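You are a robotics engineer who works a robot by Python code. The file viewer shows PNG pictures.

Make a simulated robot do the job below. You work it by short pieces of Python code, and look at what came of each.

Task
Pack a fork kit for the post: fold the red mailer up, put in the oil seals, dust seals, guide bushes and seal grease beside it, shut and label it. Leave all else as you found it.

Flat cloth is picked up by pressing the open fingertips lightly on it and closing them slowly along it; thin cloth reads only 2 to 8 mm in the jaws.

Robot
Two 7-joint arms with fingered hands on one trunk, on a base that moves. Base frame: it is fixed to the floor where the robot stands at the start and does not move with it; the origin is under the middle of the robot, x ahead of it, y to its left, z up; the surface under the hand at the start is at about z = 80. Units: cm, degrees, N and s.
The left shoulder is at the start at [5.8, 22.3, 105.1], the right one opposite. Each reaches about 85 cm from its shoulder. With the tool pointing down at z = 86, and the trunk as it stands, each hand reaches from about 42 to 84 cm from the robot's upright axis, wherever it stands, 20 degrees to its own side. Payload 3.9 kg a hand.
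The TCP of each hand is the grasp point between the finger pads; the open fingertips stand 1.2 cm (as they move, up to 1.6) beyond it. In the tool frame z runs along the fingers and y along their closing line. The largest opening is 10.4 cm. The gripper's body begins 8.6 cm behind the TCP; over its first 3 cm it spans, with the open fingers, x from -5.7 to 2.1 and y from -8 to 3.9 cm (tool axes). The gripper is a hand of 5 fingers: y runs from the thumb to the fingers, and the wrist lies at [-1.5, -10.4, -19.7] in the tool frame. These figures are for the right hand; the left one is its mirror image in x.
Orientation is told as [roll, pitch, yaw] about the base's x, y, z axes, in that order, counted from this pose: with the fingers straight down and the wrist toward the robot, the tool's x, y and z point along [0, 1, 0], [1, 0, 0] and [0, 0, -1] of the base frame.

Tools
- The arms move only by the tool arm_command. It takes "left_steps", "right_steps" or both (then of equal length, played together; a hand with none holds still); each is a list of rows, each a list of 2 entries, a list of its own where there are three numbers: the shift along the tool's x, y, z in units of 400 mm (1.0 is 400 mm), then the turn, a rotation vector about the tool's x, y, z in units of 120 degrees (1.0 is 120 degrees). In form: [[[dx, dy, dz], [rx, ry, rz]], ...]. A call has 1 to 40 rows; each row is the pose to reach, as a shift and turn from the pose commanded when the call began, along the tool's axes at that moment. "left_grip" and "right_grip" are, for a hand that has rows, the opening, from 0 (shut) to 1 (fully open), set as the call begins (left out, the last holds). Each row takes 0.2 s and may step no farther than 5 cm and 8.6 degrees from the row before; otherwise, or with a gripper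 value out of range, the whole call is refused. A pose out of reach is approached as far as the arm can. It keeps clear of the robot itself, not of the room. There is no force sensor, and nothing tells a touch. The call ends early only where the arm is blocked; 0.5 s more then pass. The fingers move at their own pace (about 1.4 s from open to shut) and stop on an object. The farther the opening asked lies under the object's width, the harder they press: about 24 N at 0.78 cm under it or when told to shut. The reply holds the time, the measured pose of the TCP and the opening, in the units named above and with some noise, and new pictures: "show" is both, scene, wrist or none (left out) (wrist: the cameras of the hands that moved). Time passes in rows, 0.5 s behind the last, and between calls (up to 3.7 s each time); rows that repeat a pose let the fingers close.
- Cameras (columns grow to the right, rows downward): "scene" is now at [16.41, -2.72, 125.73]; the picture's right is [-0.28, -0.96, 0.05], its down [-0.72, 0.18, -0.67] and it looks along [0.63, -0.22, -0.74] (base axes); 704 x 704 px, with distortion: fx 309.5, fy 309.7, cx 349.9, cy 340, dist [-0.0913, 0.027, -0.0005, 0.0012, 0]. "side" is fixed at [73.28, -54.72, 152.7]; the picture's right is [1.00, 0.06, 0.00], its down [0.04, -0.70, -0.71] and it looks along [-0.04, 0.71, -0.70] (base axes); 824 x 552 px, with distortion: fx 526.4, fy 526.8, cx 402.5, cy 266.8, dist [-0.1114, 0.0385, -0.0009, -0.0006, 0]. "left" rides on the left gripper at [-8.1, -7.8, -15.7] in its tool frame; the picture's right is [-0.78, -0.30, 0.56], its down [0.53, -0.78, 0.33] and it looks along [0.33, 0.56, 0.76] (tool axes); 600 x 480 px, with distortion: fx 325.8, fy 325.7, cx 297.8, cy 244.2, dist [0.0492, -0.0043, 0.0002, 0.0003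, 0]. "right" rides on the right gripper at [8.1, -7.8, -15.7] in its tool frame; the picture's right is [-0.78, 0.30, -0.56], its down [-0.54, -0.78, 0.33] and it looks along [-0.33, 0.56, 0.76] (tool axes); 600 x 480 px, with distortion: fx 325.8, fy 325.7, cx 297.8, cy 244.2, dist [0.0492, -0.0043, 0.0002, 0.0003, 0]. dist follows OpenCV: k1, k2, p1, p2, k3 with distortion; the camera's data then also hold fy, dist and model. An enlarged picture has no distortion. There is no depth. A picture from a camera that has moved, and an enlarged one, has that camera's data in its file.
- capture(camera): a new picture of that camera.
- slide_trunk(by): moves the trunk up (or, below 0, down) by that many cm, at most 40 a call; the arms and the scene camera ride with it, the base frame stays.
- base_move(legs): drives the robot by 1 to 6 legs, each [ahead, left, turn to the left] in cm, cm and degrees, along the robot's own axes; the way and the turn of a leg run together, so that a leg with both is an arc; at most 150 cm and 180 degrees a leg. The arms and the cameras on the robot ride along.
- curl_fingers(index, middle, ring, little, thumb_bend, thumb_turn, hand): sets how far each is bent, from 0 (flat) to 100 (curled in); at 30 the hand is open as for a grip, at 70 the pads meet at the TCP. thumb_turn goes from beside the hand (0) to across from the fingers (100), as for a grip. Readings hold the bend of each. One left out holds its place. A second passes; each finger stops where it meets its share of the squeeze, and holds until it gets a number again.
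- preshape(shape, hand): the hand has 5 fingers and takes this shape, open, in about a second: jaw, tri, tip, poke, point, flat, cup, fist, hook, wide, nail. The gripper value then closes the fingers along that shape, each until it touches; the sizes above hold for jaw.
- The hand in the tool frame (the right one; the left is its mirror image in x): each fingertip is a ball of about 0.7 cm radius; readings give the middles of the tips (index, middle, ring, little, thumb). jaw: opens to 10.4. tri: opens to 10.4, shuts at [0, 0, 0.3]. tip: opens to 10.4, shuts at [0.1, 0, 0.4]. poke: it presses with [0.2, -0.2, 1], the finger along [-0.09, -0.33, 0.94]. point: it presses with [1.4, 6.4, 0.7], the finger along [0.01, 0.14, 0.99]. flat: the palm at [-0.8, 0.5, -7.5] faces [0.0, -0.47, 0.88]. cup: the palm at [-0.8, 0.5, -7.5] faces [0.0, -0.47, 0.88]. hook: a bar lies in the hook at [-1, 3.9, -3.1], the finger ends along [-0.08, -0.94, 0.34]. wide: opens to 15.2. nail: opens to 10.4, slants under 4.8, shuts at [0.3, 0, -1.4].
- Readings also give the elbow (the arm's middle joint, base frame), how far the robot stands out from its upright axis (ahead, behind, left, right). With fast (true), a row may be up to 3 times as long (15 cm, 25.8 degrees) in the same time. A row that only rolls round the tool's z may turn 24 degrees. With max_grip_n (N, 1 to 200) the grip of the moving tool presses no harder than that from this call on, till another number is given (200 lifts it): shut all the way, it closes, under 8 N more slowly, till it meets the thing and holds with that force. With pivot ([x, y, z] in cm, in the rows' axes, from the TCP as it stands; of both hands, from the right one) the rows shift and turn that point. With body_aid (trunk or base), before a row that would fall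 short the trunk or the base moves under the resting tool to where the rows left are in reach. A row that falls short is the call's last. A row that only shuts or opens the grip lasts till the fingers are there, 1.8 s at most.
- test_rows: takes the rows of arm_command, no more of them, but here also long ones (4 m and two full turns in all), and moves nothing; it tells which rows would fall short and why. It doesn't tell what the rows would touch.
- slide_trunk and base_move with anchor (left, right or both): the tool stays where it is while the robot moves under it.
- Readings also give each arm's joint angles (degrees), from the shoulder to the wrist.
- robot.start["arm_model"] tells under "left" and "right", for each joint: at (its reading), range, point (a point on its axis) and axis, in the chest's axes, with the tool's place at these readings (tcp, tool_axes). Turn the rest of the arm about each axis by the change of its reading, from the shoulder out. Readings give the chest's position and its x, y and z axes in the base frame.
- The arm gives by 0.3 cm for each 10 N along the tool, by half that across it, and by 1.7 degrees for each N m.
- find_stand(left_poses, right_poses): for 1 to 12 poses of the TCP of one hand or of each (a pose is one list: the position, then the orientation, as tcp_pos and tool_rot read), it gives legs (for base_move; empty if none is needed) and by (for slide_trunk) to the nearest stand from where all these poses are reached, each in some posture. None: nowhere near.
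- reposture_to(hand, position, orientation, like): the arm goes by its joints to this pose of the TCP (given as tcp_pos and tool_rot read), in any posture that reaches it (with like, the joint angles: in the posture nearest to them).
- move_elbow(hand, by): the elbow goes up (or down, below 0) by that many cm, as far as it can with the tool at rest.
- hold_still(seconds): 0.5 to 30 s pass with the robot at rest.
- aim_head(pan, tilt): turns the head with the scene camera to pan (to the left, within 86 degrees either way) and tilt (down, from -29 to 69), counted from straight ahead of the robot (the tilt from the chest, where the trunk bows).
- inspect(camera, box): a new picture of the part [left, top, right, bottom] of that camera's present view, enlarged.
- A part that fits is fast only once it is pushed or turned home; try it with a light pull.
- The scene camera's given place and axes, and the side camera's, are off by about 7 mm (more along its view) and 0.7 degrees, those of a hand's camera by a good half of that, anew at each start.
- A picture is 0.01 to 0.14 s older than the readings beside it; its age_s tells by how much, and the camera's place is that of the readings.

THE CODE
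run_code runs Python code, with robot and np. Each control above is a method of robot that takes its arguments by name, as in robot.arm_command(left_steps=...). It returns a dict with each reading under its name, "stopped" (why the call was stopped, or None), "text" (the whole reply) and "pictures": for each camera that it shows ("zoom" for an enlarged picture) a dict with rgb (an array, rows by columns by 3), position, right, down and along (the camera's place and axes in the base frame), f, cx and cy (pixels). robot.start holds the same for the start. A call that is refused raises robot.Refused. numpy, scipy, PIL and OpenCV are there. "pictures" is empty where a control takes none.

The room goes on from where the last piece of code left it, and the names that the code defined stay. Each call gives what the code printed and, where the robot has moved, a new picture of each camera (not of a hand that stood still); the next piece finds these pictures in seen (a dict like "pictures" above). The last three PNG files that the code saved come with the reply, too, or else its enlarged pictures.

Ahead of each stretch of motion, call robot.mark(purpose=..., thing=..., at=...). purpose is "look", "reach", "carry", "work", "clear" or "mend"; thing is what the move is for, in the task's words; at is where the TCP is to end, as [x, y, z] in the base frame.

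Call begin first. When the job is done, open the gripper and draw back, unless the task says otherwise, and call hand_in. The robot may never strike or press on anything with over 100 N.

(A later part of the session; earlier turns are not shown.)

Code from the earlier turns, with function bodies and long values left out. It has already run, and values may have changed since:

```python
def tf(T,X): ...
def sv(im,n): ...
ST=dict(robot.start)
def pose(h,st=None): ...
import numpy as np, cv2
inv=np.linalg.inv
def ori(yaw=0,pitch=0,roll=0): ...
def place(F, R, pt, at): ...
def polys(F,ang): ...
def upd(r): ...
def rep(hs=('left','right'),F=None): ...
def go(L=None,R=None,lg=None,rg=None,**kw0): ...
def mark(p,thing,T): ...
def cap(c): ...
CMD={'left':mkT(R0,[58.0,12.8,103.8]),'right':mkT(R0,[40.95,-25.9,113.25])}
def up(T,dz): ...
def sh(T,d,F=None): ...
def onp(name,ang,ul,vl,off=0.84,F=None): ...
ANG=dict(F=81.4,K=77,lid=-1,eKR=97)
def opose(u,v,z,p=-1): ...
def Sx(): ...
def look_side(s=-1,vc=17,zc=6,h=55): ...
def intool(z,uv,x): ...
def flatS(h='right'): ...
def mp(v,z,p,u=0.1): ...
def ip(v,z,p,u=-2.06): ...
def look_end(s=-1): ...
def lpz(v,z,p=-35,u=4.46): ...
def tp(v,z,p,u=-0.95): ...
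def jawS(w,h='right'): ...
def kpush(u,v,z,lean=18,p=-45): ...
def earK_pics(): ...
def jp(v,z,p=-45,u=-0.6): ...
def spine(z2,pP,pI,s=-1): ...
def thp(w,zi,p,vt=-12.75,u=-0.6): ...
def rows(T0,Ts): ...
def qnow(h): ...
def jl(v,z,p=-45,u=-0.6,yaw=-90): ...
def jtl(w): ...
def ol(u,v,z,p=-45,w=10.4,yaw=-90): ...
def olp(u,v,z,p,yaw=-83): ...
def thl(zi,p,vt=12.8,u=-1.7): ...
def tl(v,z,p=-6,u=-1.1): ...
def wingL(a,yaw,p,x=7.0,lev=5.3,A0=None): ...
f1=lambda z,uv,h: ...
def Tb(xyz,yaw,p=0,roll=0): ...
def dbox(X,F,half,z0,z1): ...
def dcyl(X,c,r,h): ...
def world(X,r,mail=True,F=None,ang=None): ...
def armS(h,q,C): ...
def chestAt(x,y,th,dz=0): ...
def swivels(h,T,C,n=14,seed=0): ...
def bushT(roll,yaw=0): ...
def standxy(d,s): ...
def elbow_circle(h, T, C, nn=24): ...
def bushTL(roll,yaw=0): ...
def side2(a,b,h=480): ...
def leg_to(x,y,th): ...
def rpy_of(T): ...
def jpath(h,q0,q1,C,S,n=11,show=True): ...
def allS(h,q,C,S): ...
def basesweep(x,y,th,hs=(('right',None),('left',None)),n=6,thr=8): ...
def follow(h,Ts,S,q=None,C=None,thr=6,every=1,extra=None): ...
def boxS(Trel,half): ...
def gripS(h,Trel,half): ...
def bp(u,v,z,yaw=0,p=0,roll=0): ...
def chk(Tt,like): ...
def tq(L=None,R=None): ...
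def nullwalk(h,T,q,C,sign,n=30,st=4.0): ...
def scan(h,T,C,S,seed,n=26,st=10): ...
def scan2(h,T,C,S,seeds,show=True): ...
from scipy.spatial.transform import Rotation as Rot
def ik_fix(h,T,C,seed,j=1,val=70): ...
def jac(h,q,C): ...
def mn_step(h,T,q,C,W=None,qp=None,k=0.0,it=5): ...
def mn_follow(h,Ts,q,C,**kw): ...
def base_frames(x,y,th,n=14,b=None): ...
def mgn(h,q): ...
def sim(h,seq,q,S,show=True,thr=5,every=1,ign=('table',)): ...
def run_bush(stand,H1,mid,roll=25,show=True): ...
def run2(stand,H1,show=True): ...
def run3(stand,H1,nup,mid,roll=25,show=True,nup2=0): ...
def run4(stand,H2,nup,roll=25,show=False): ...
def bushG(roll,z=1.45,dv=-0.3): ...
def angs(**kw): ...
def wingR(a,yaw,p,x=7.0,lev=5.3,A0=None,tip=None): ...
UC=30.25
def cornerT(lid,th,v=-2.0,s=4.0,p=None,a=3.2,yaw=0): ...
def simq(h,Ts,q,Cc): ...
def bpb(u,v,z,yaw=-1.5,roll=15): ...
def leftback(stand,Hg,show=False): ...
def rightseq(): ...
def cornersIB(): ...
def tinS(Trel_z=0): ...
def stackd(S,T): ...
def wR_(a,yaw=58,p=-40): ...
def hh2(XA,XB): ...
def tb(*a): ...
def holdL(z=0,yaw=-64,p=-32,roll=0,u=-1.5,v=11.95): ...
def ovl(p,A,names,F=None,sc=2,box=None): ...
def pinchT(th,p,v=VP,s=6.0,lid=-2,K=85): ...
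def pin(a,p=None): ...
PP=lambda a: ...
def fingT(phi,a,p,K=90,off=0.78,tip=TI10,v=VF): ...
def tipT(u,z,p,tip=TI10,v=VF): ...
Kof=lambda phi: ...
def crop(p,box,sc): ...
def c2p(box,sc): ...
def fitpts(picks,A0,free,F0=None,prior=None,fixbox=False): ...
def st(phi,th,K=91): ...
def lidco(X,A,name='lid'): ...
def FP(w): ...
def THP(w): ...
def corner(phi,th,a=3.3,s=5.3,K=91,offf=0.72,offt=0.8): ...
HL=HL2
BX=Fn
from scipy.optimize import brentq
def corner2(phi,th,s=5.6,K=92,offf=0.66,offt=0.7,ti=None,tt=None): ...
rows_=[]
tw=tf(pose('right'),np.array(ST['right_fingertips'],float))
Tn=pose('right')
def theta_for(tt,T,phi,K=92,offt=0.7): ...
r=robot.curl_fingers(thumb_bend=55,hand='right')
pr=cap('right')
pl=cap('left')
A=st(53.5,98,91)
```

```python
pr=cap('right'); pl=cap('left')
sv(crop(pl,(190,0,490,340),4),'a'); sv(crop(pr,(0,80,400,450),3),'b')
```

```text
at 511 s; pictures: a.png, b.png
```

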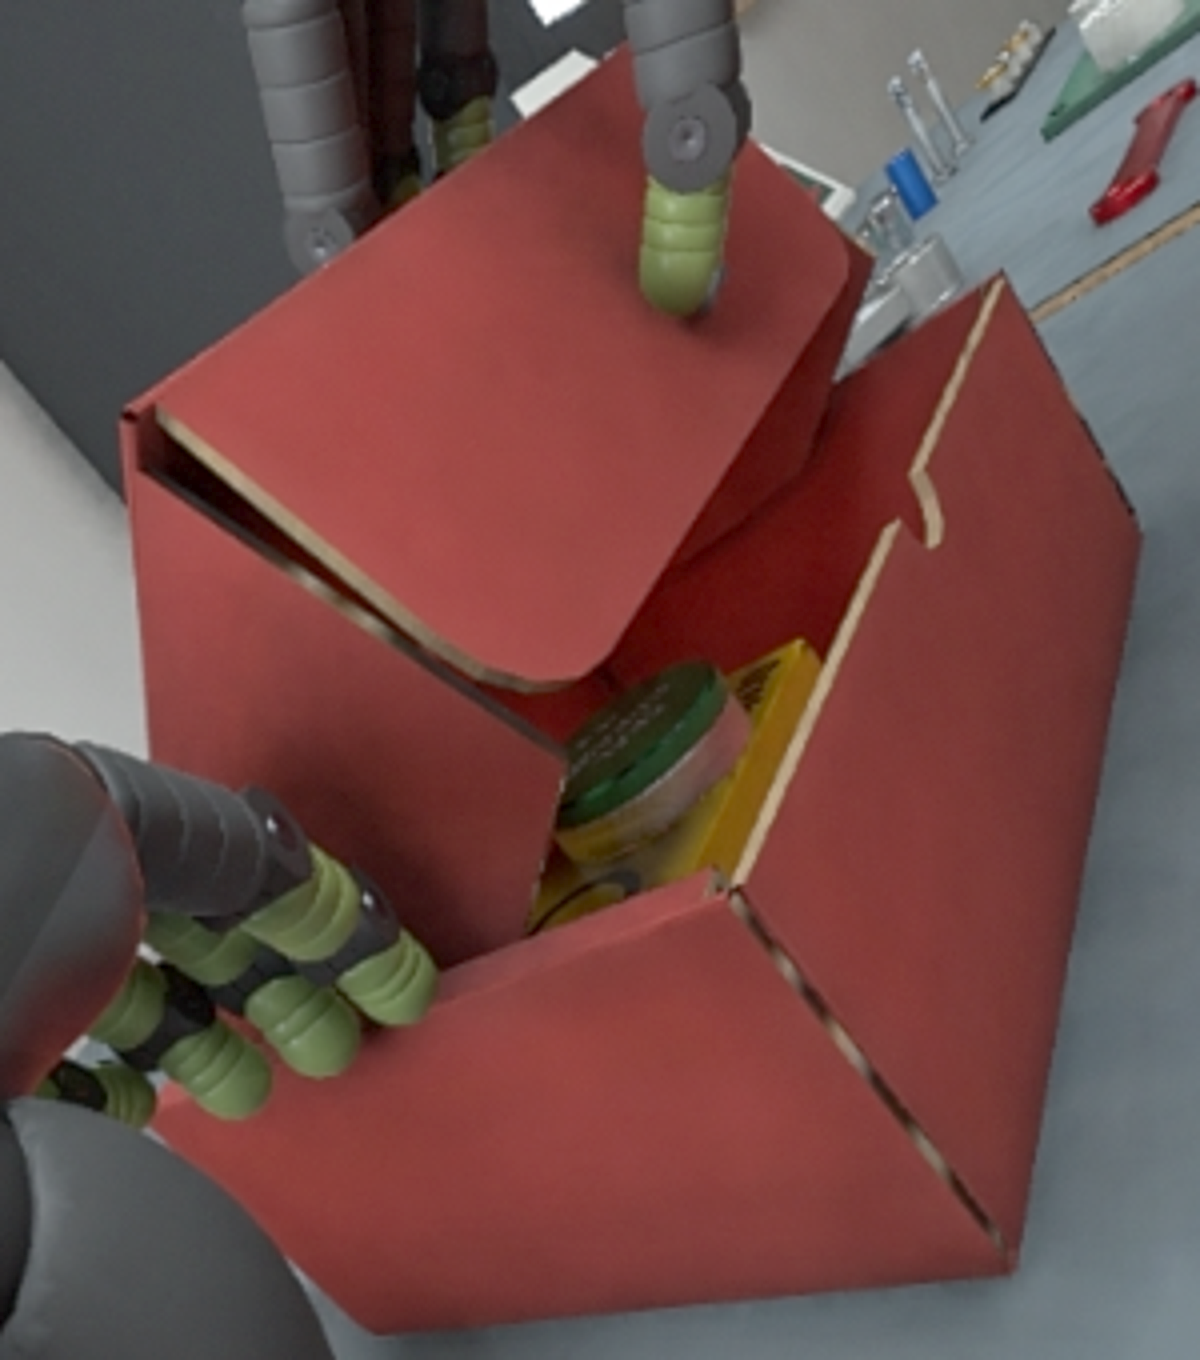

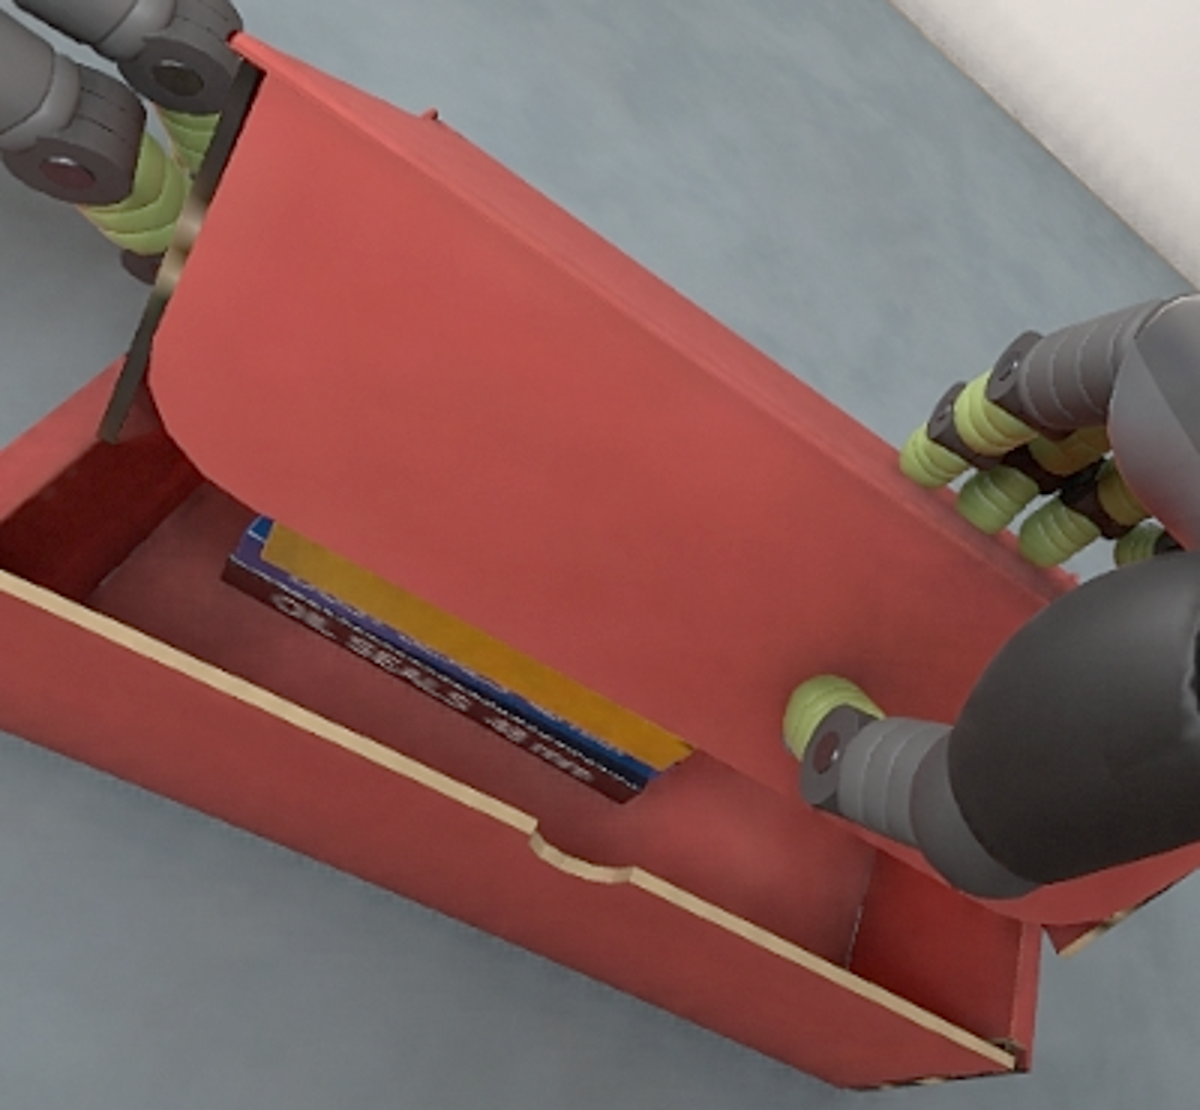

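```python
a=c2p((190,0),4); b=c2p((0,80),3)
picks=[(pl,('F',2),a(738,882)),(pl,('F',3),a(1000,278)),(pl,(-7.72,12.13,0.02),a(1014,1272)),(pl,(7.72,12.13,0.02),a(378,1333)),(pl,(-7.78,-12.0,0.02),a(1142,530)),
(pl,('wL',6),a(566,752)),(pl,('wL',7),a(142,462)),(pl,('wR',6),a(872,260)),(pl,('wR',5),a(806,466)),(pl,('tuck',1),a(160,414)),(pl,('tuck',4),a(612,650)),(pl,('tuck',5),a(843,283)),
(pr,('tuck',1),b(266,72)),(pr,('tuck',4),b(203,477)),(pr,('wL',6),b(108,441)),(pr,('wR',6),b(1062,952)),(pr,('F',3),b(1012,1060)),(pr,(-7.69,0,7.81),b(583,848))]
Fn,An=fitpts(picks,st(51,108,91),['K','lid','tuck','F','wL','wR'],prior={'K':1.5,'F':2,'wL':3,'wR':3})
sv(ovl(pl,An,['tuck','lid','F','PL','wR','wL'],F=Fn,sc=2),'a'); sv(ovl(pr,An,['tuck','lid','F'],F=Fn,sc=2),'b')
BX=Fn; ANG.update(An)
tw=tf(pose('right'),np.array(ST['right_fingertips'],float)); print(lidco(tw[:3],An).round(2),lidco(tw[4:],An,'tuck').round(2))
for ph_ in (51,56,60,63,66,70): print(ph_,[onp('tuck',st(ph_,th,An['K']),UC+7.3,0,0.11).round(2)[[0,2]].tolist() for th in (An['tuck'],105,101)])
```

```text
d [-0.11 -0.09 -0.07] {'K': 90.4, 'lid': 50.8, 'tuck': 110.6, 'F': 89.2, 'wL': 93.7, 'wR': 87.3} phi 51.2 off [[0.16, -0.16, 0.25], [-0.16, 0.16, 0.13]]
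[[-0.1, -1.6], [-0.5, 0.1], [0.6, -1.2], [-0.7, 0.6], [0.3, 1.4], [1.4, -0.1], [-1.3, 1.4], [1.0, -0.0], [-0.9, -0.3], [-2.0, -0.3], [1.2, 1.8], [2.1, 0.3], [1.5, -2.2], [10.0, 12.1], [-0.8, 1.0], [-0.4, 0.4], [-1.3, -0.1], [-1.8, -1.1]]
[[-5.4  -2.03  0.45]
 [-5.35 -3.84  0.3 ]
 [-4.85 -5.33  0.65]] [[ 4.11 -1.74  0.73]]
51 [[-6.36, 10.24], [-7.02, 10.52], [-7.48, 10.76]]
56 [[-6.51, 9.01], [-7.2, 9.24], [-7.67, 9.44]]
60 [[-6.56, 8.02], [-7.25, 8.2], [-7.74, 8.36]]
63 [[-6.55, 7.28], [-7.25, 7.42], [-7.74, 7.56]]
66 [[-6.49, 6.54], [-7.2, 6.64], [-7.71, 6.75]]
70 [[-6.36, 5.56], [-7.08, 5.61], [-7.59, 5.69]]
at 511 s; pictures: a.png, b.png
```

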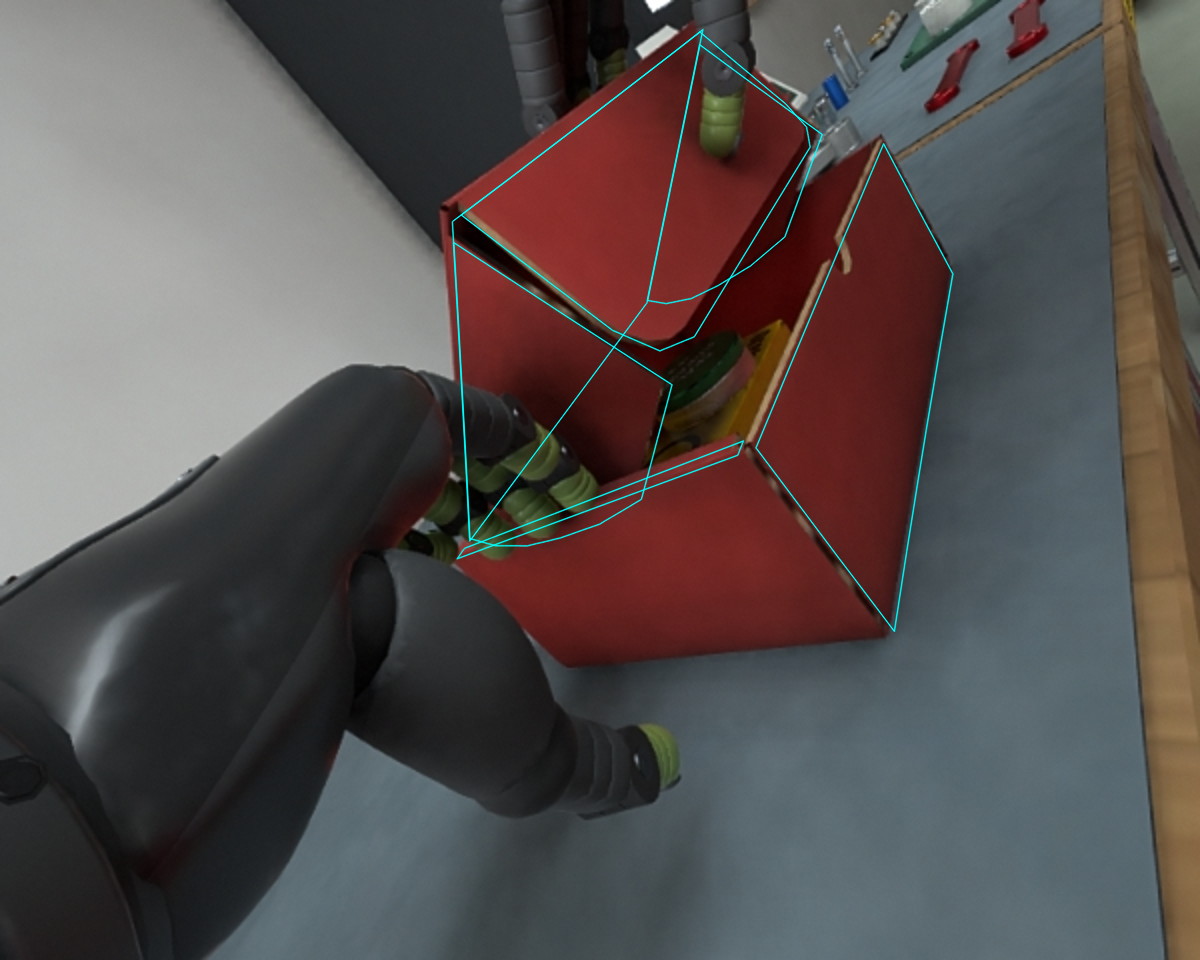

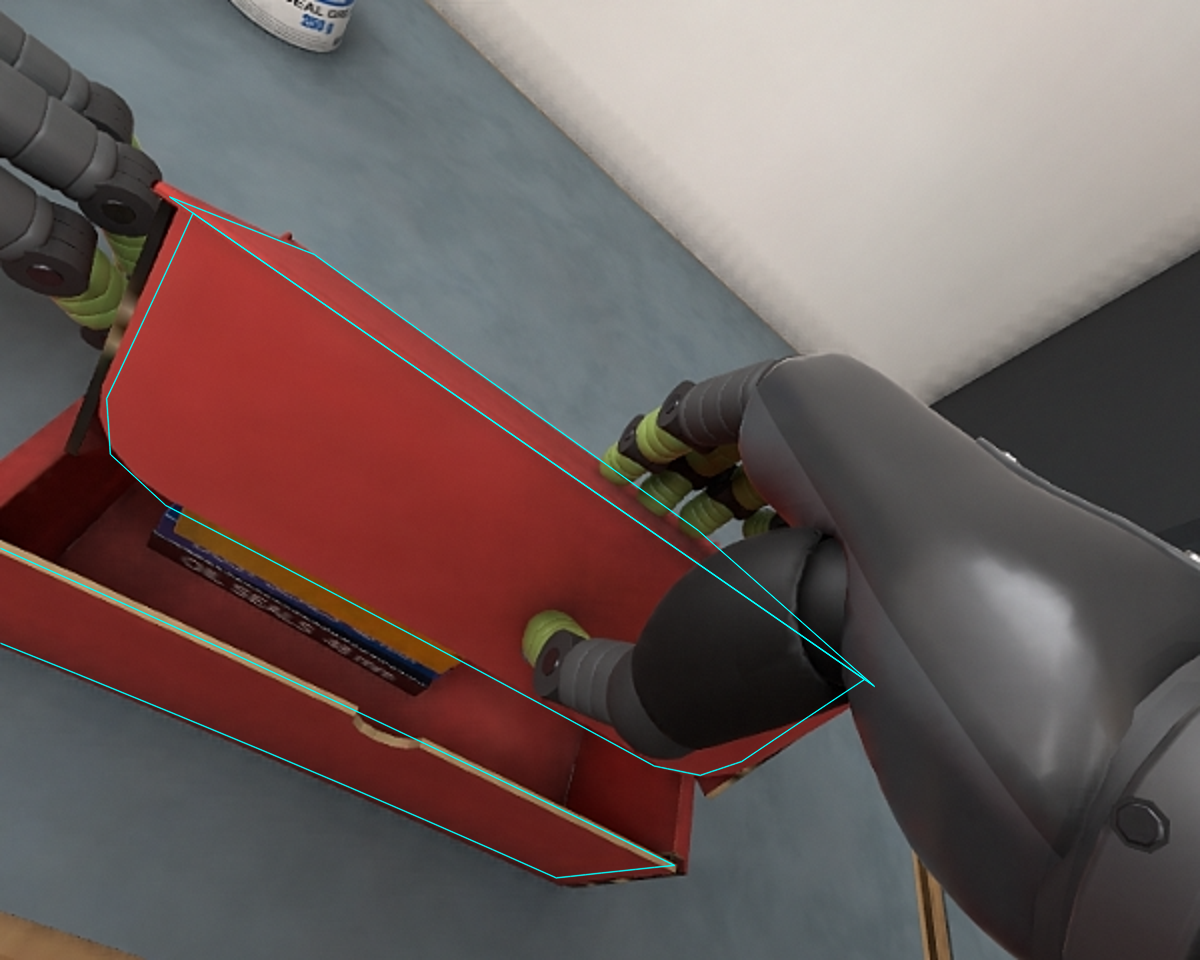

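```python
def rotH(T,d,K=91):
    hz=tf(inv(BX),polys(BX,st(60,100,K))['lid'][0]); hz[1]=0
    R=np.eye(4); R[:3,:3]=Rot.from_rotvec([0,-np.radians(d),0]).as_matrix(); M=np.eye(4); M[:3,3]=hz
    return BX@M@R@inv(M)@inv(BX)@T
c0=CMD['right']
rows_=[rotH(c0,d) for d in (4,9,13,16)]
print([tf(inv(BX),tf(T,np.array(ST['right_fingertips'][4],float))).round(1) for T in rows_],np.round(rpy_of(rows_[-1])))
t=tq([HL]*4,rows_); print(t)
if 'short' not in t:
    mark('work','lid of the mailer',rows_[-1])
    r=go([HL]*4,rows_); rep(); print(ST['right_bend'])
    pr=cap('right'); pl=cap('left')
    sv(crop(pl,(190,0,490,340),4),'a'); sv(crop(pr,(0,80,400,450),3),'b')
```

```text
[array([-6.1, -1.7, 12.1]), array([-6.4, -1.7, 10.9]), array([-6.6, -1.7,  9.9]), array([-6.7, -1.7,  9.2])] [ -0. -25.  14.]
every row is in reach
left tcp [47.25  6.49 86.62] box [-2.59 15.32  6.59] rpy [  0.3  -33.4  -62.62] dev [ 0.04 -0.14  1.07] 1.4 deg open 6.99 jaw
   q [49.5, 54.5, -91.2, 92.3, 8.5, 18.9, 46.1] tips(box) [[-1.47, 11.82, 8.51], [0.05, 12.51, 8.57], [1.5, 13.5, 8.94], [2.52, 14.72, 9.99], [-4.19, 18.38, 3.95]]
right tcp [ 48.47 -11.79  90.29] box [-5.71 -2.74 10.26] rpy [  0.   -25.5    0.48] dev [-0.33 -0.12  0.31] 0.5 deg open 4.94 fingers
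   q [18.6, 25.3, -64.7, 119.0, -30.2, -78.9, 69.5] tips(box) [[-0.85, -2.1, 12.08], [-0.94, -3.9, 11.97], [-1.27, -5.39, 12.47], [-1.96, -7.01, 13.83], [-6.83, -1.76, 9.64]]
[36.0, 36.0, 38.0, 39.0, 62.0, 96.0]
at 512 s; pictures: scene, right, side, a.png, b.png
```

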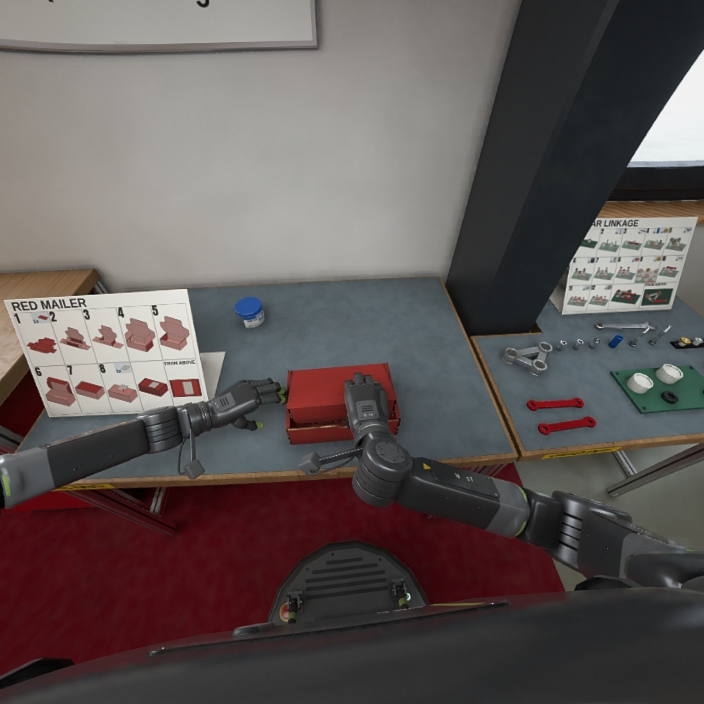

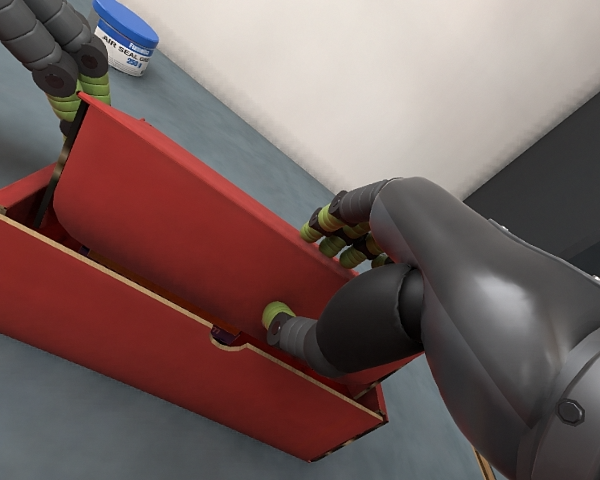

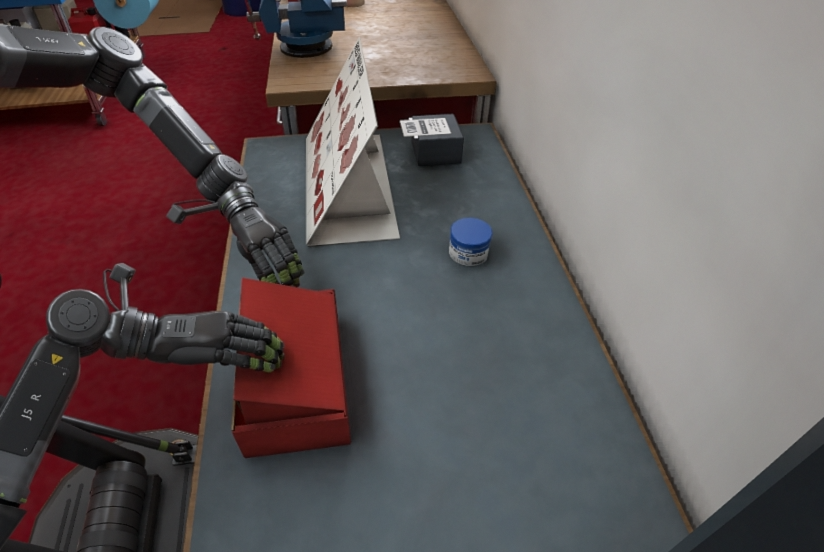

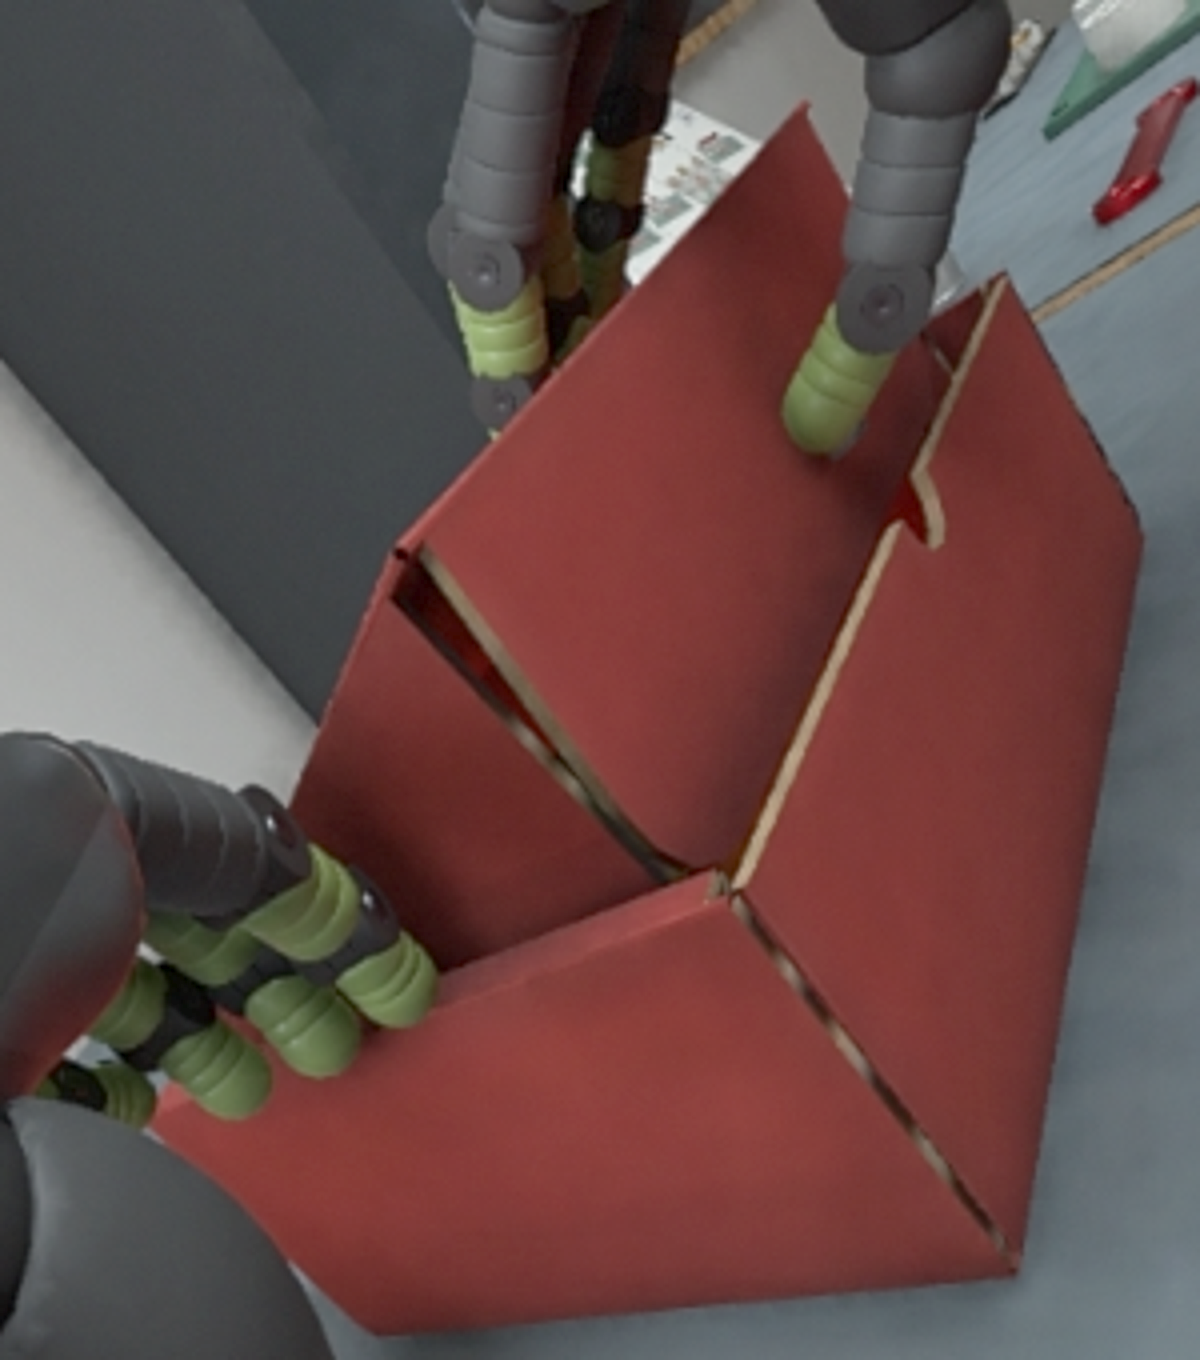

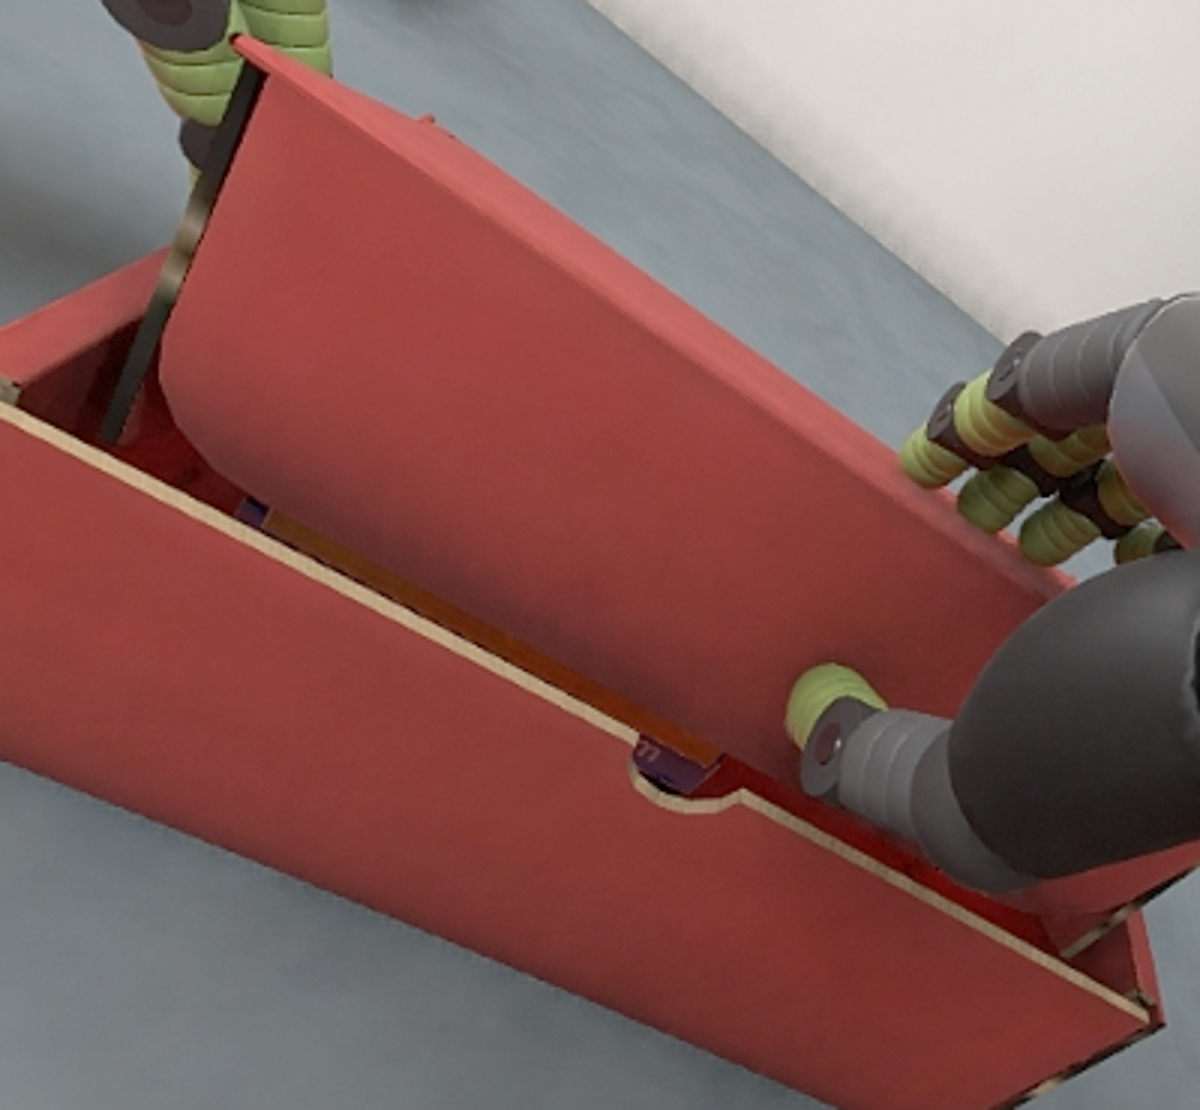

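```python
r=robot.curl_fingers(thumb_bend=30,hand='right'); upd(r); print(ST['right_bend'],ST['right_fingertips']); rep(('right',))
pr=cap('right'); pl=cap('left')
sv(crop(pl,(190,0,490,340),3),'a')
```

```text
[36.0, 38.0, 38.0, 39.0, 34.0, 96.0] [[0.6, 5.18, 0.45], [-1.12, 4.95, 0.47], [-2.69, 4.94, -0.09], [-4.3, 4.89, -1.62], [0.22, -5.89, 0.24]]
right tcp [ 48.67 -11.62  90.06] box [-5.48 -2.62 10.03] rpy [  0.3  -25.1   -0.02] dev [-0.09  0.    0.08] 0.3 deg open 9.5 fingers
   q [19.2, 25.3, -65.3, 118.3, -29.7, -78.9, 70.5] tips(box) [[-0.59, -2.02, 11.82], [-0.79, -3.74, 11.7], [-1.03, -5.31, 12.19], [-1.73, -6.93, 13.55], [-10.71, -2.4, 7.32]]
at 514 s; pictures: scene, right, side, a.png
```

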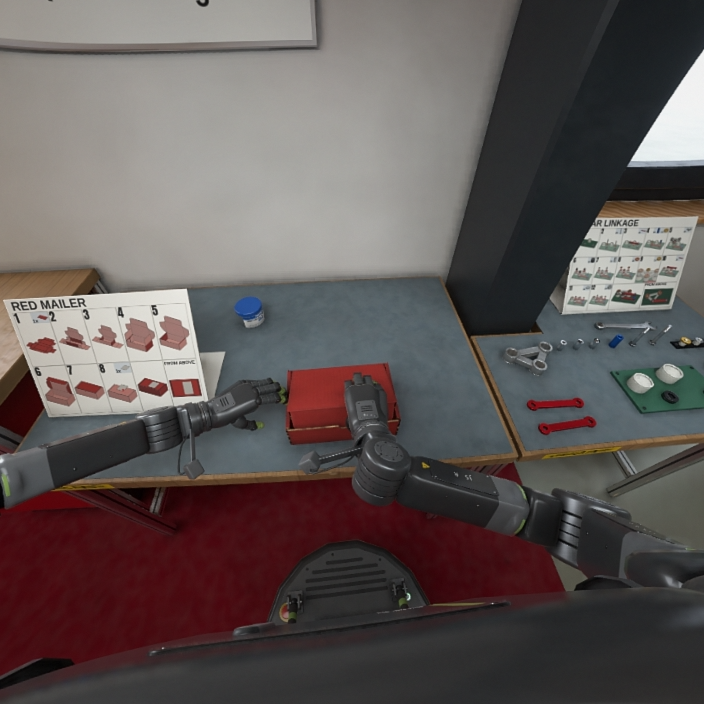

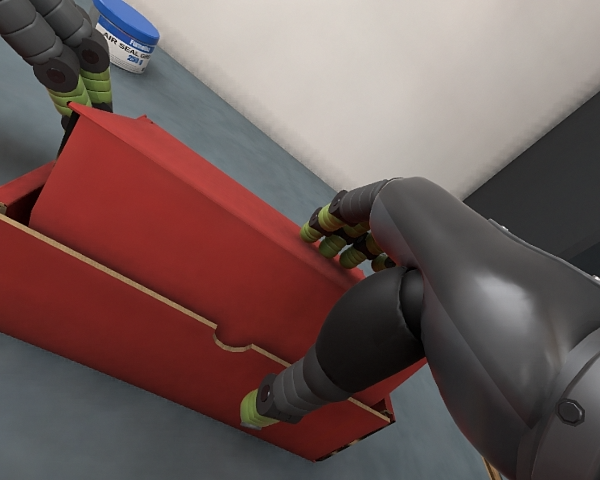

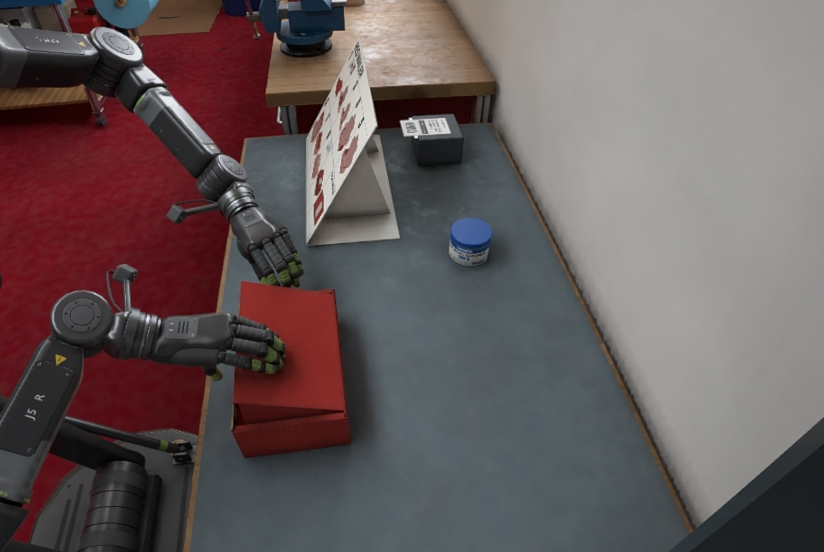

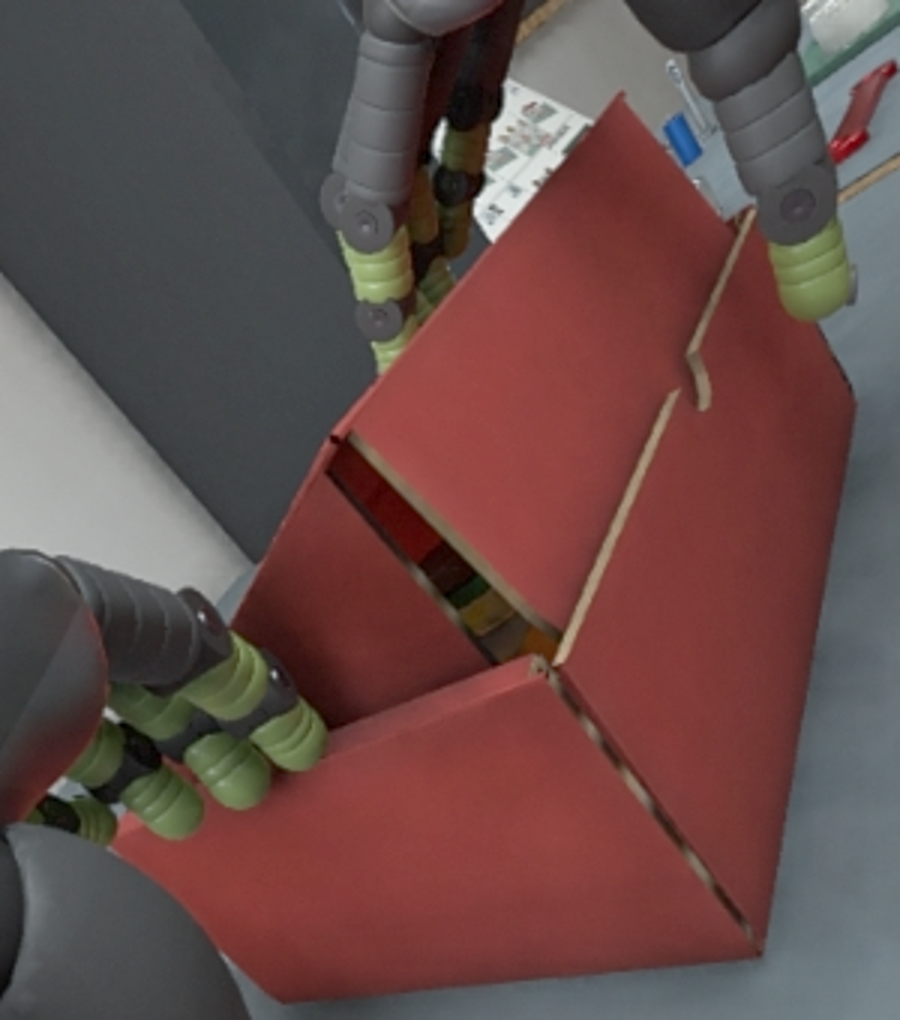

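```python
TI=np.array(ST['right_fingertips'][1],float)
c0=CMD['right']; X0=tf(inv(BX),tf(c0,TI)); print(X0.round(2))
r0=np.hypot(X0[0]-7.6,X0[2]-7.87); a0=np.degrees(np.arctan2(X0[2]-7.87,7.6-X0[0]))
rows_=[]
for f,p in zip((0.22,0.48,0.72,0.9,1.0,1.0),(-24,-23,-22,-21,-20,-20)):
    al=np.radians(a0+(1.6-a0)*f)
    rows_.append(place(BX,ori(0,p),TI,[7.6-r0*np.cos(al),X0[1],7.87+r0*np.sin(al)]))
print(tf(inv(BX),tf(rows_[-1],TI)).round(2),tq([HL]*6,rows_))
mark('work','lid of the mailer',rows_[-1])
r=go([HL]*6,rows_); rep(); print(ST['right_bend'])
pr=cap('right'); pl=cap('left')
sv(crop(pl,(190,0,490,340),4),'a')
```

```text
[-0.7  -3.73 11.63]
[-1.51 -3.73  8.12] every row is in reach
left tcp [47.25  6.46 86.62] box [-2.6  15.29  6.59] rpy [  0.3  -33.5  -62.72] dev [ 0.03 -0.17  1.07] 1.5 deg open 6.9 jaw
   q [49.6, 54.6, -91.2, 92.4, 8.5, 18.9, 46.2] tips(box) [[-1.49, 11.79, 8.51], [-0.01, 12.6, 8.53], [1.49, 13.47, 8.94], [2.51, 14.68, 10.0], [-4.19, 18.35, 3.94]]
right tcp [ 47.72 -11.81  86.93] box [-6.44 -2.58  6.9 ] rpy [ -0.   -20.2   -0.02] dev [-0.12  0.03  0.03] 0.2 deg open 9.53 fingers
   q [17.8, 24.8, -64.8, 115.5, -26.5, -77.9, 70.4] tips(box) [[-1.54, -1.92, 8.41], [-1.72, -3.5, 8.35], [-1.84, -5.27, 8.69], [-2.41, -6.88, 10.11], [-11.89, -2.36, 4.64]]
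[36.0, 38.0, 38.0, 39.0, 35.0, 97.0]
at 516 s; pictures: scene, right, side, a.png
```

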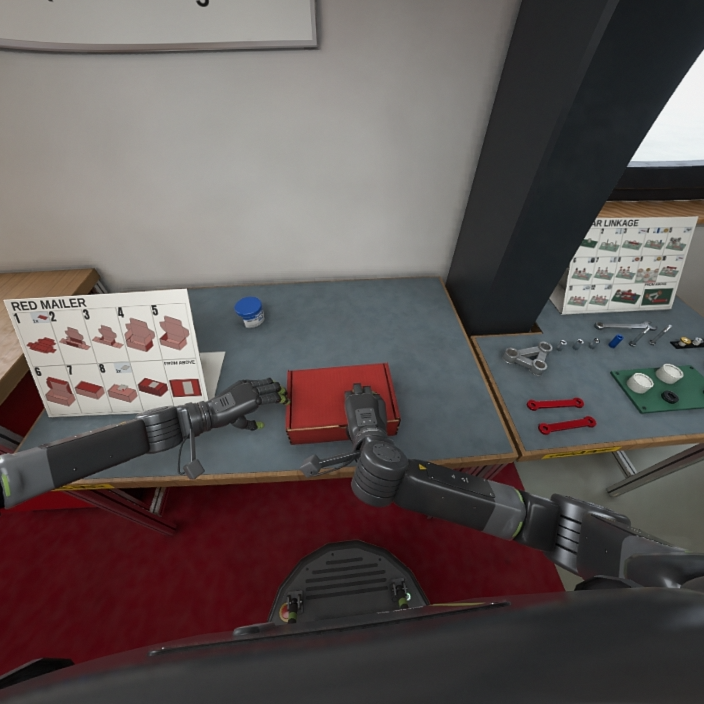

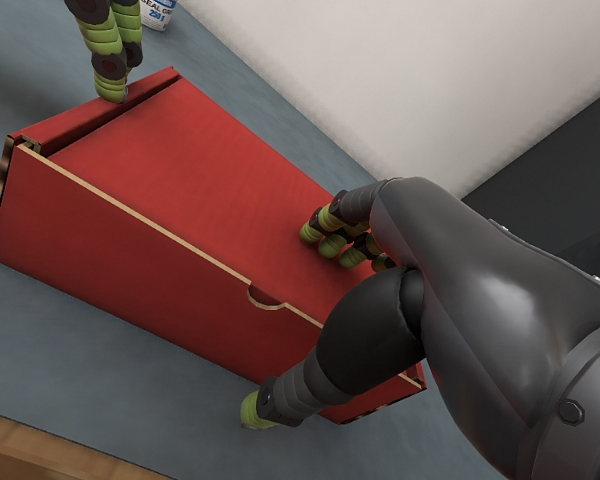

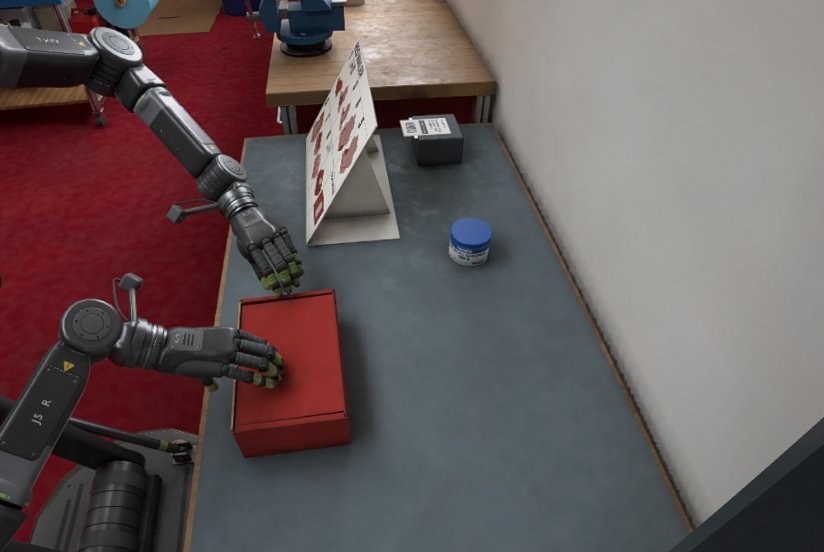

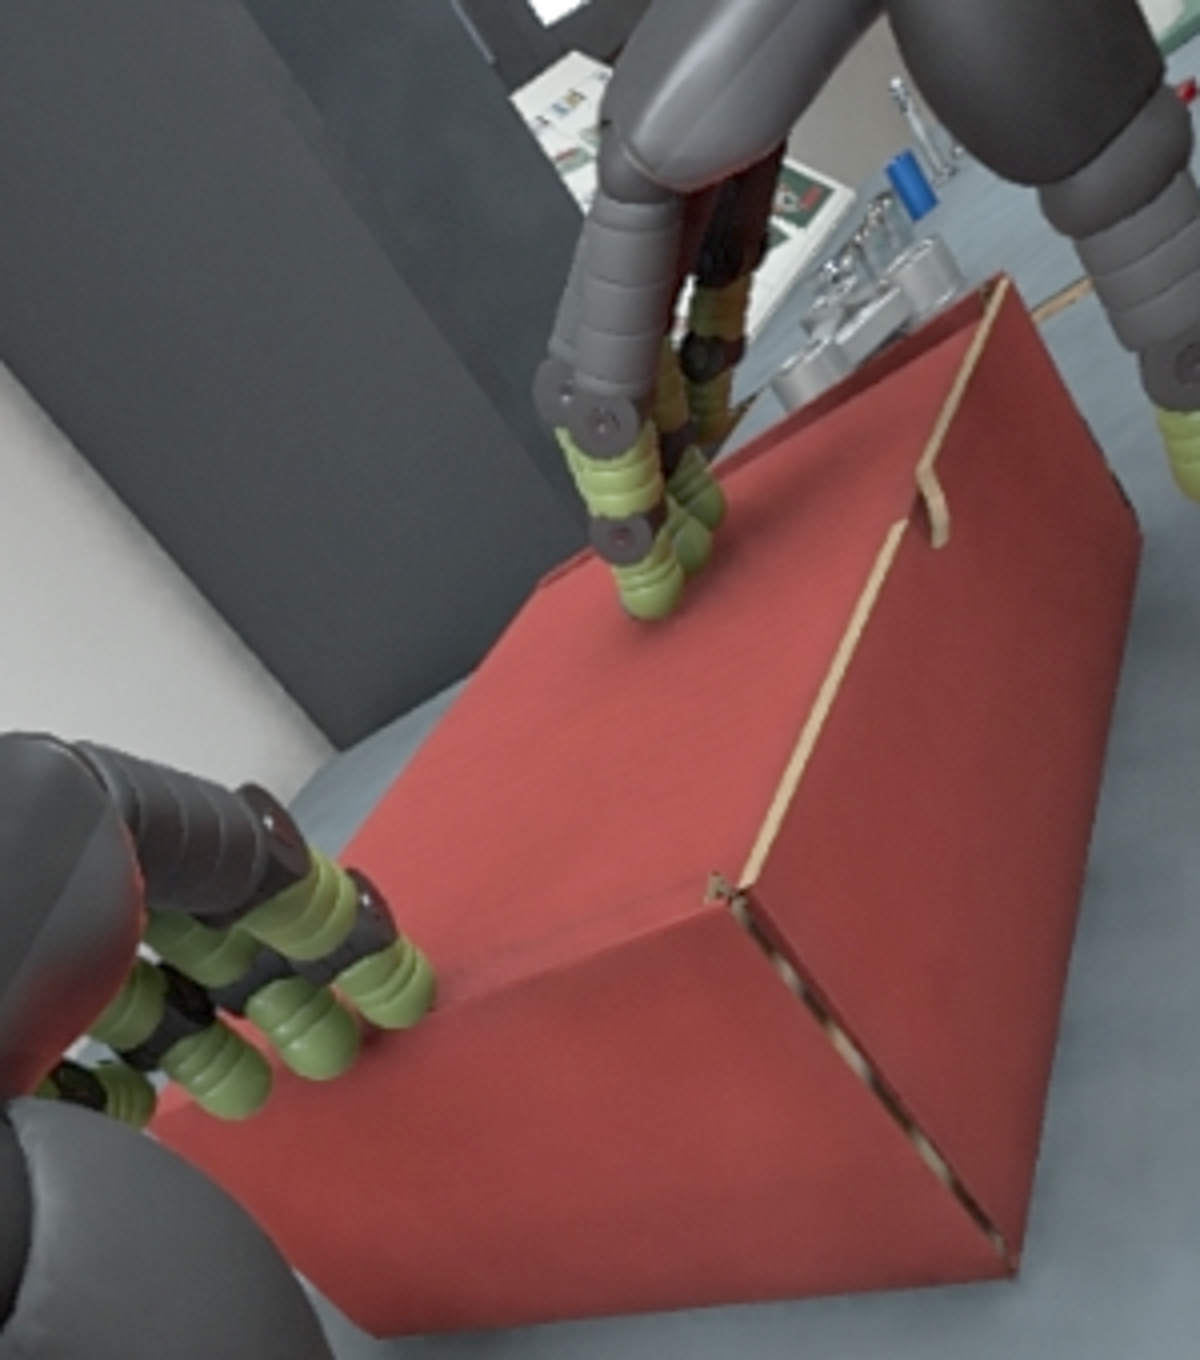

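```python
cR=CMD['right']; cL=CMD['left']
R_=[up(cR,0.8),up(cR,2.5),sh(up(cR,5),[-0.5,-1,0],BX)]
L_=[up(cL,1.0),up(cL,2.5),sh(up(cL,5),[-0.5,1,0],BX)]
mark('clear','mailer',R_[-1])
r=go(L_,R_); rep()
```

```text
left tcp [46.56  7.47 91.16] box [-3.03 16.43 11.13] rpy [  0.3  -32.2  -62.72] dev [ 0.1  -0.03  0.61] 0.4 deg open 6.93 jaw
   q [58.6, 60.3, -97.0, 100.7, 6.8, 15.6, 52.5] tips(box) [[-1.9, 12.89, 12.97], [-0.42, 13.71, 12.99], [1.08, 14.56, 13.4], [2.11, 15.76, 14.47], [-4.65, 19.55, 8.56]]
right tcp [ 47.54 -12.93  91.85] box [-6.88 -3.63 11.82] rpy [  0.1  -19.7    0.08] dev [-0.06 -0.01 -0.05] 0.3 deg open 9.53 fingers
   q [19.9, 26.4, -62.6, 124.4, -21.6, -85.0, 65.6] tips(box) [[-1.91, -3.02, 13.18], [-2.27, -4.71, 13.07], [-2.26, -6.31, 13.57], [-2.82, -7.92, 14.99], [-12.35, -3.41, 9.61]]
at 518 s; pictures: scene, right, left, side
```

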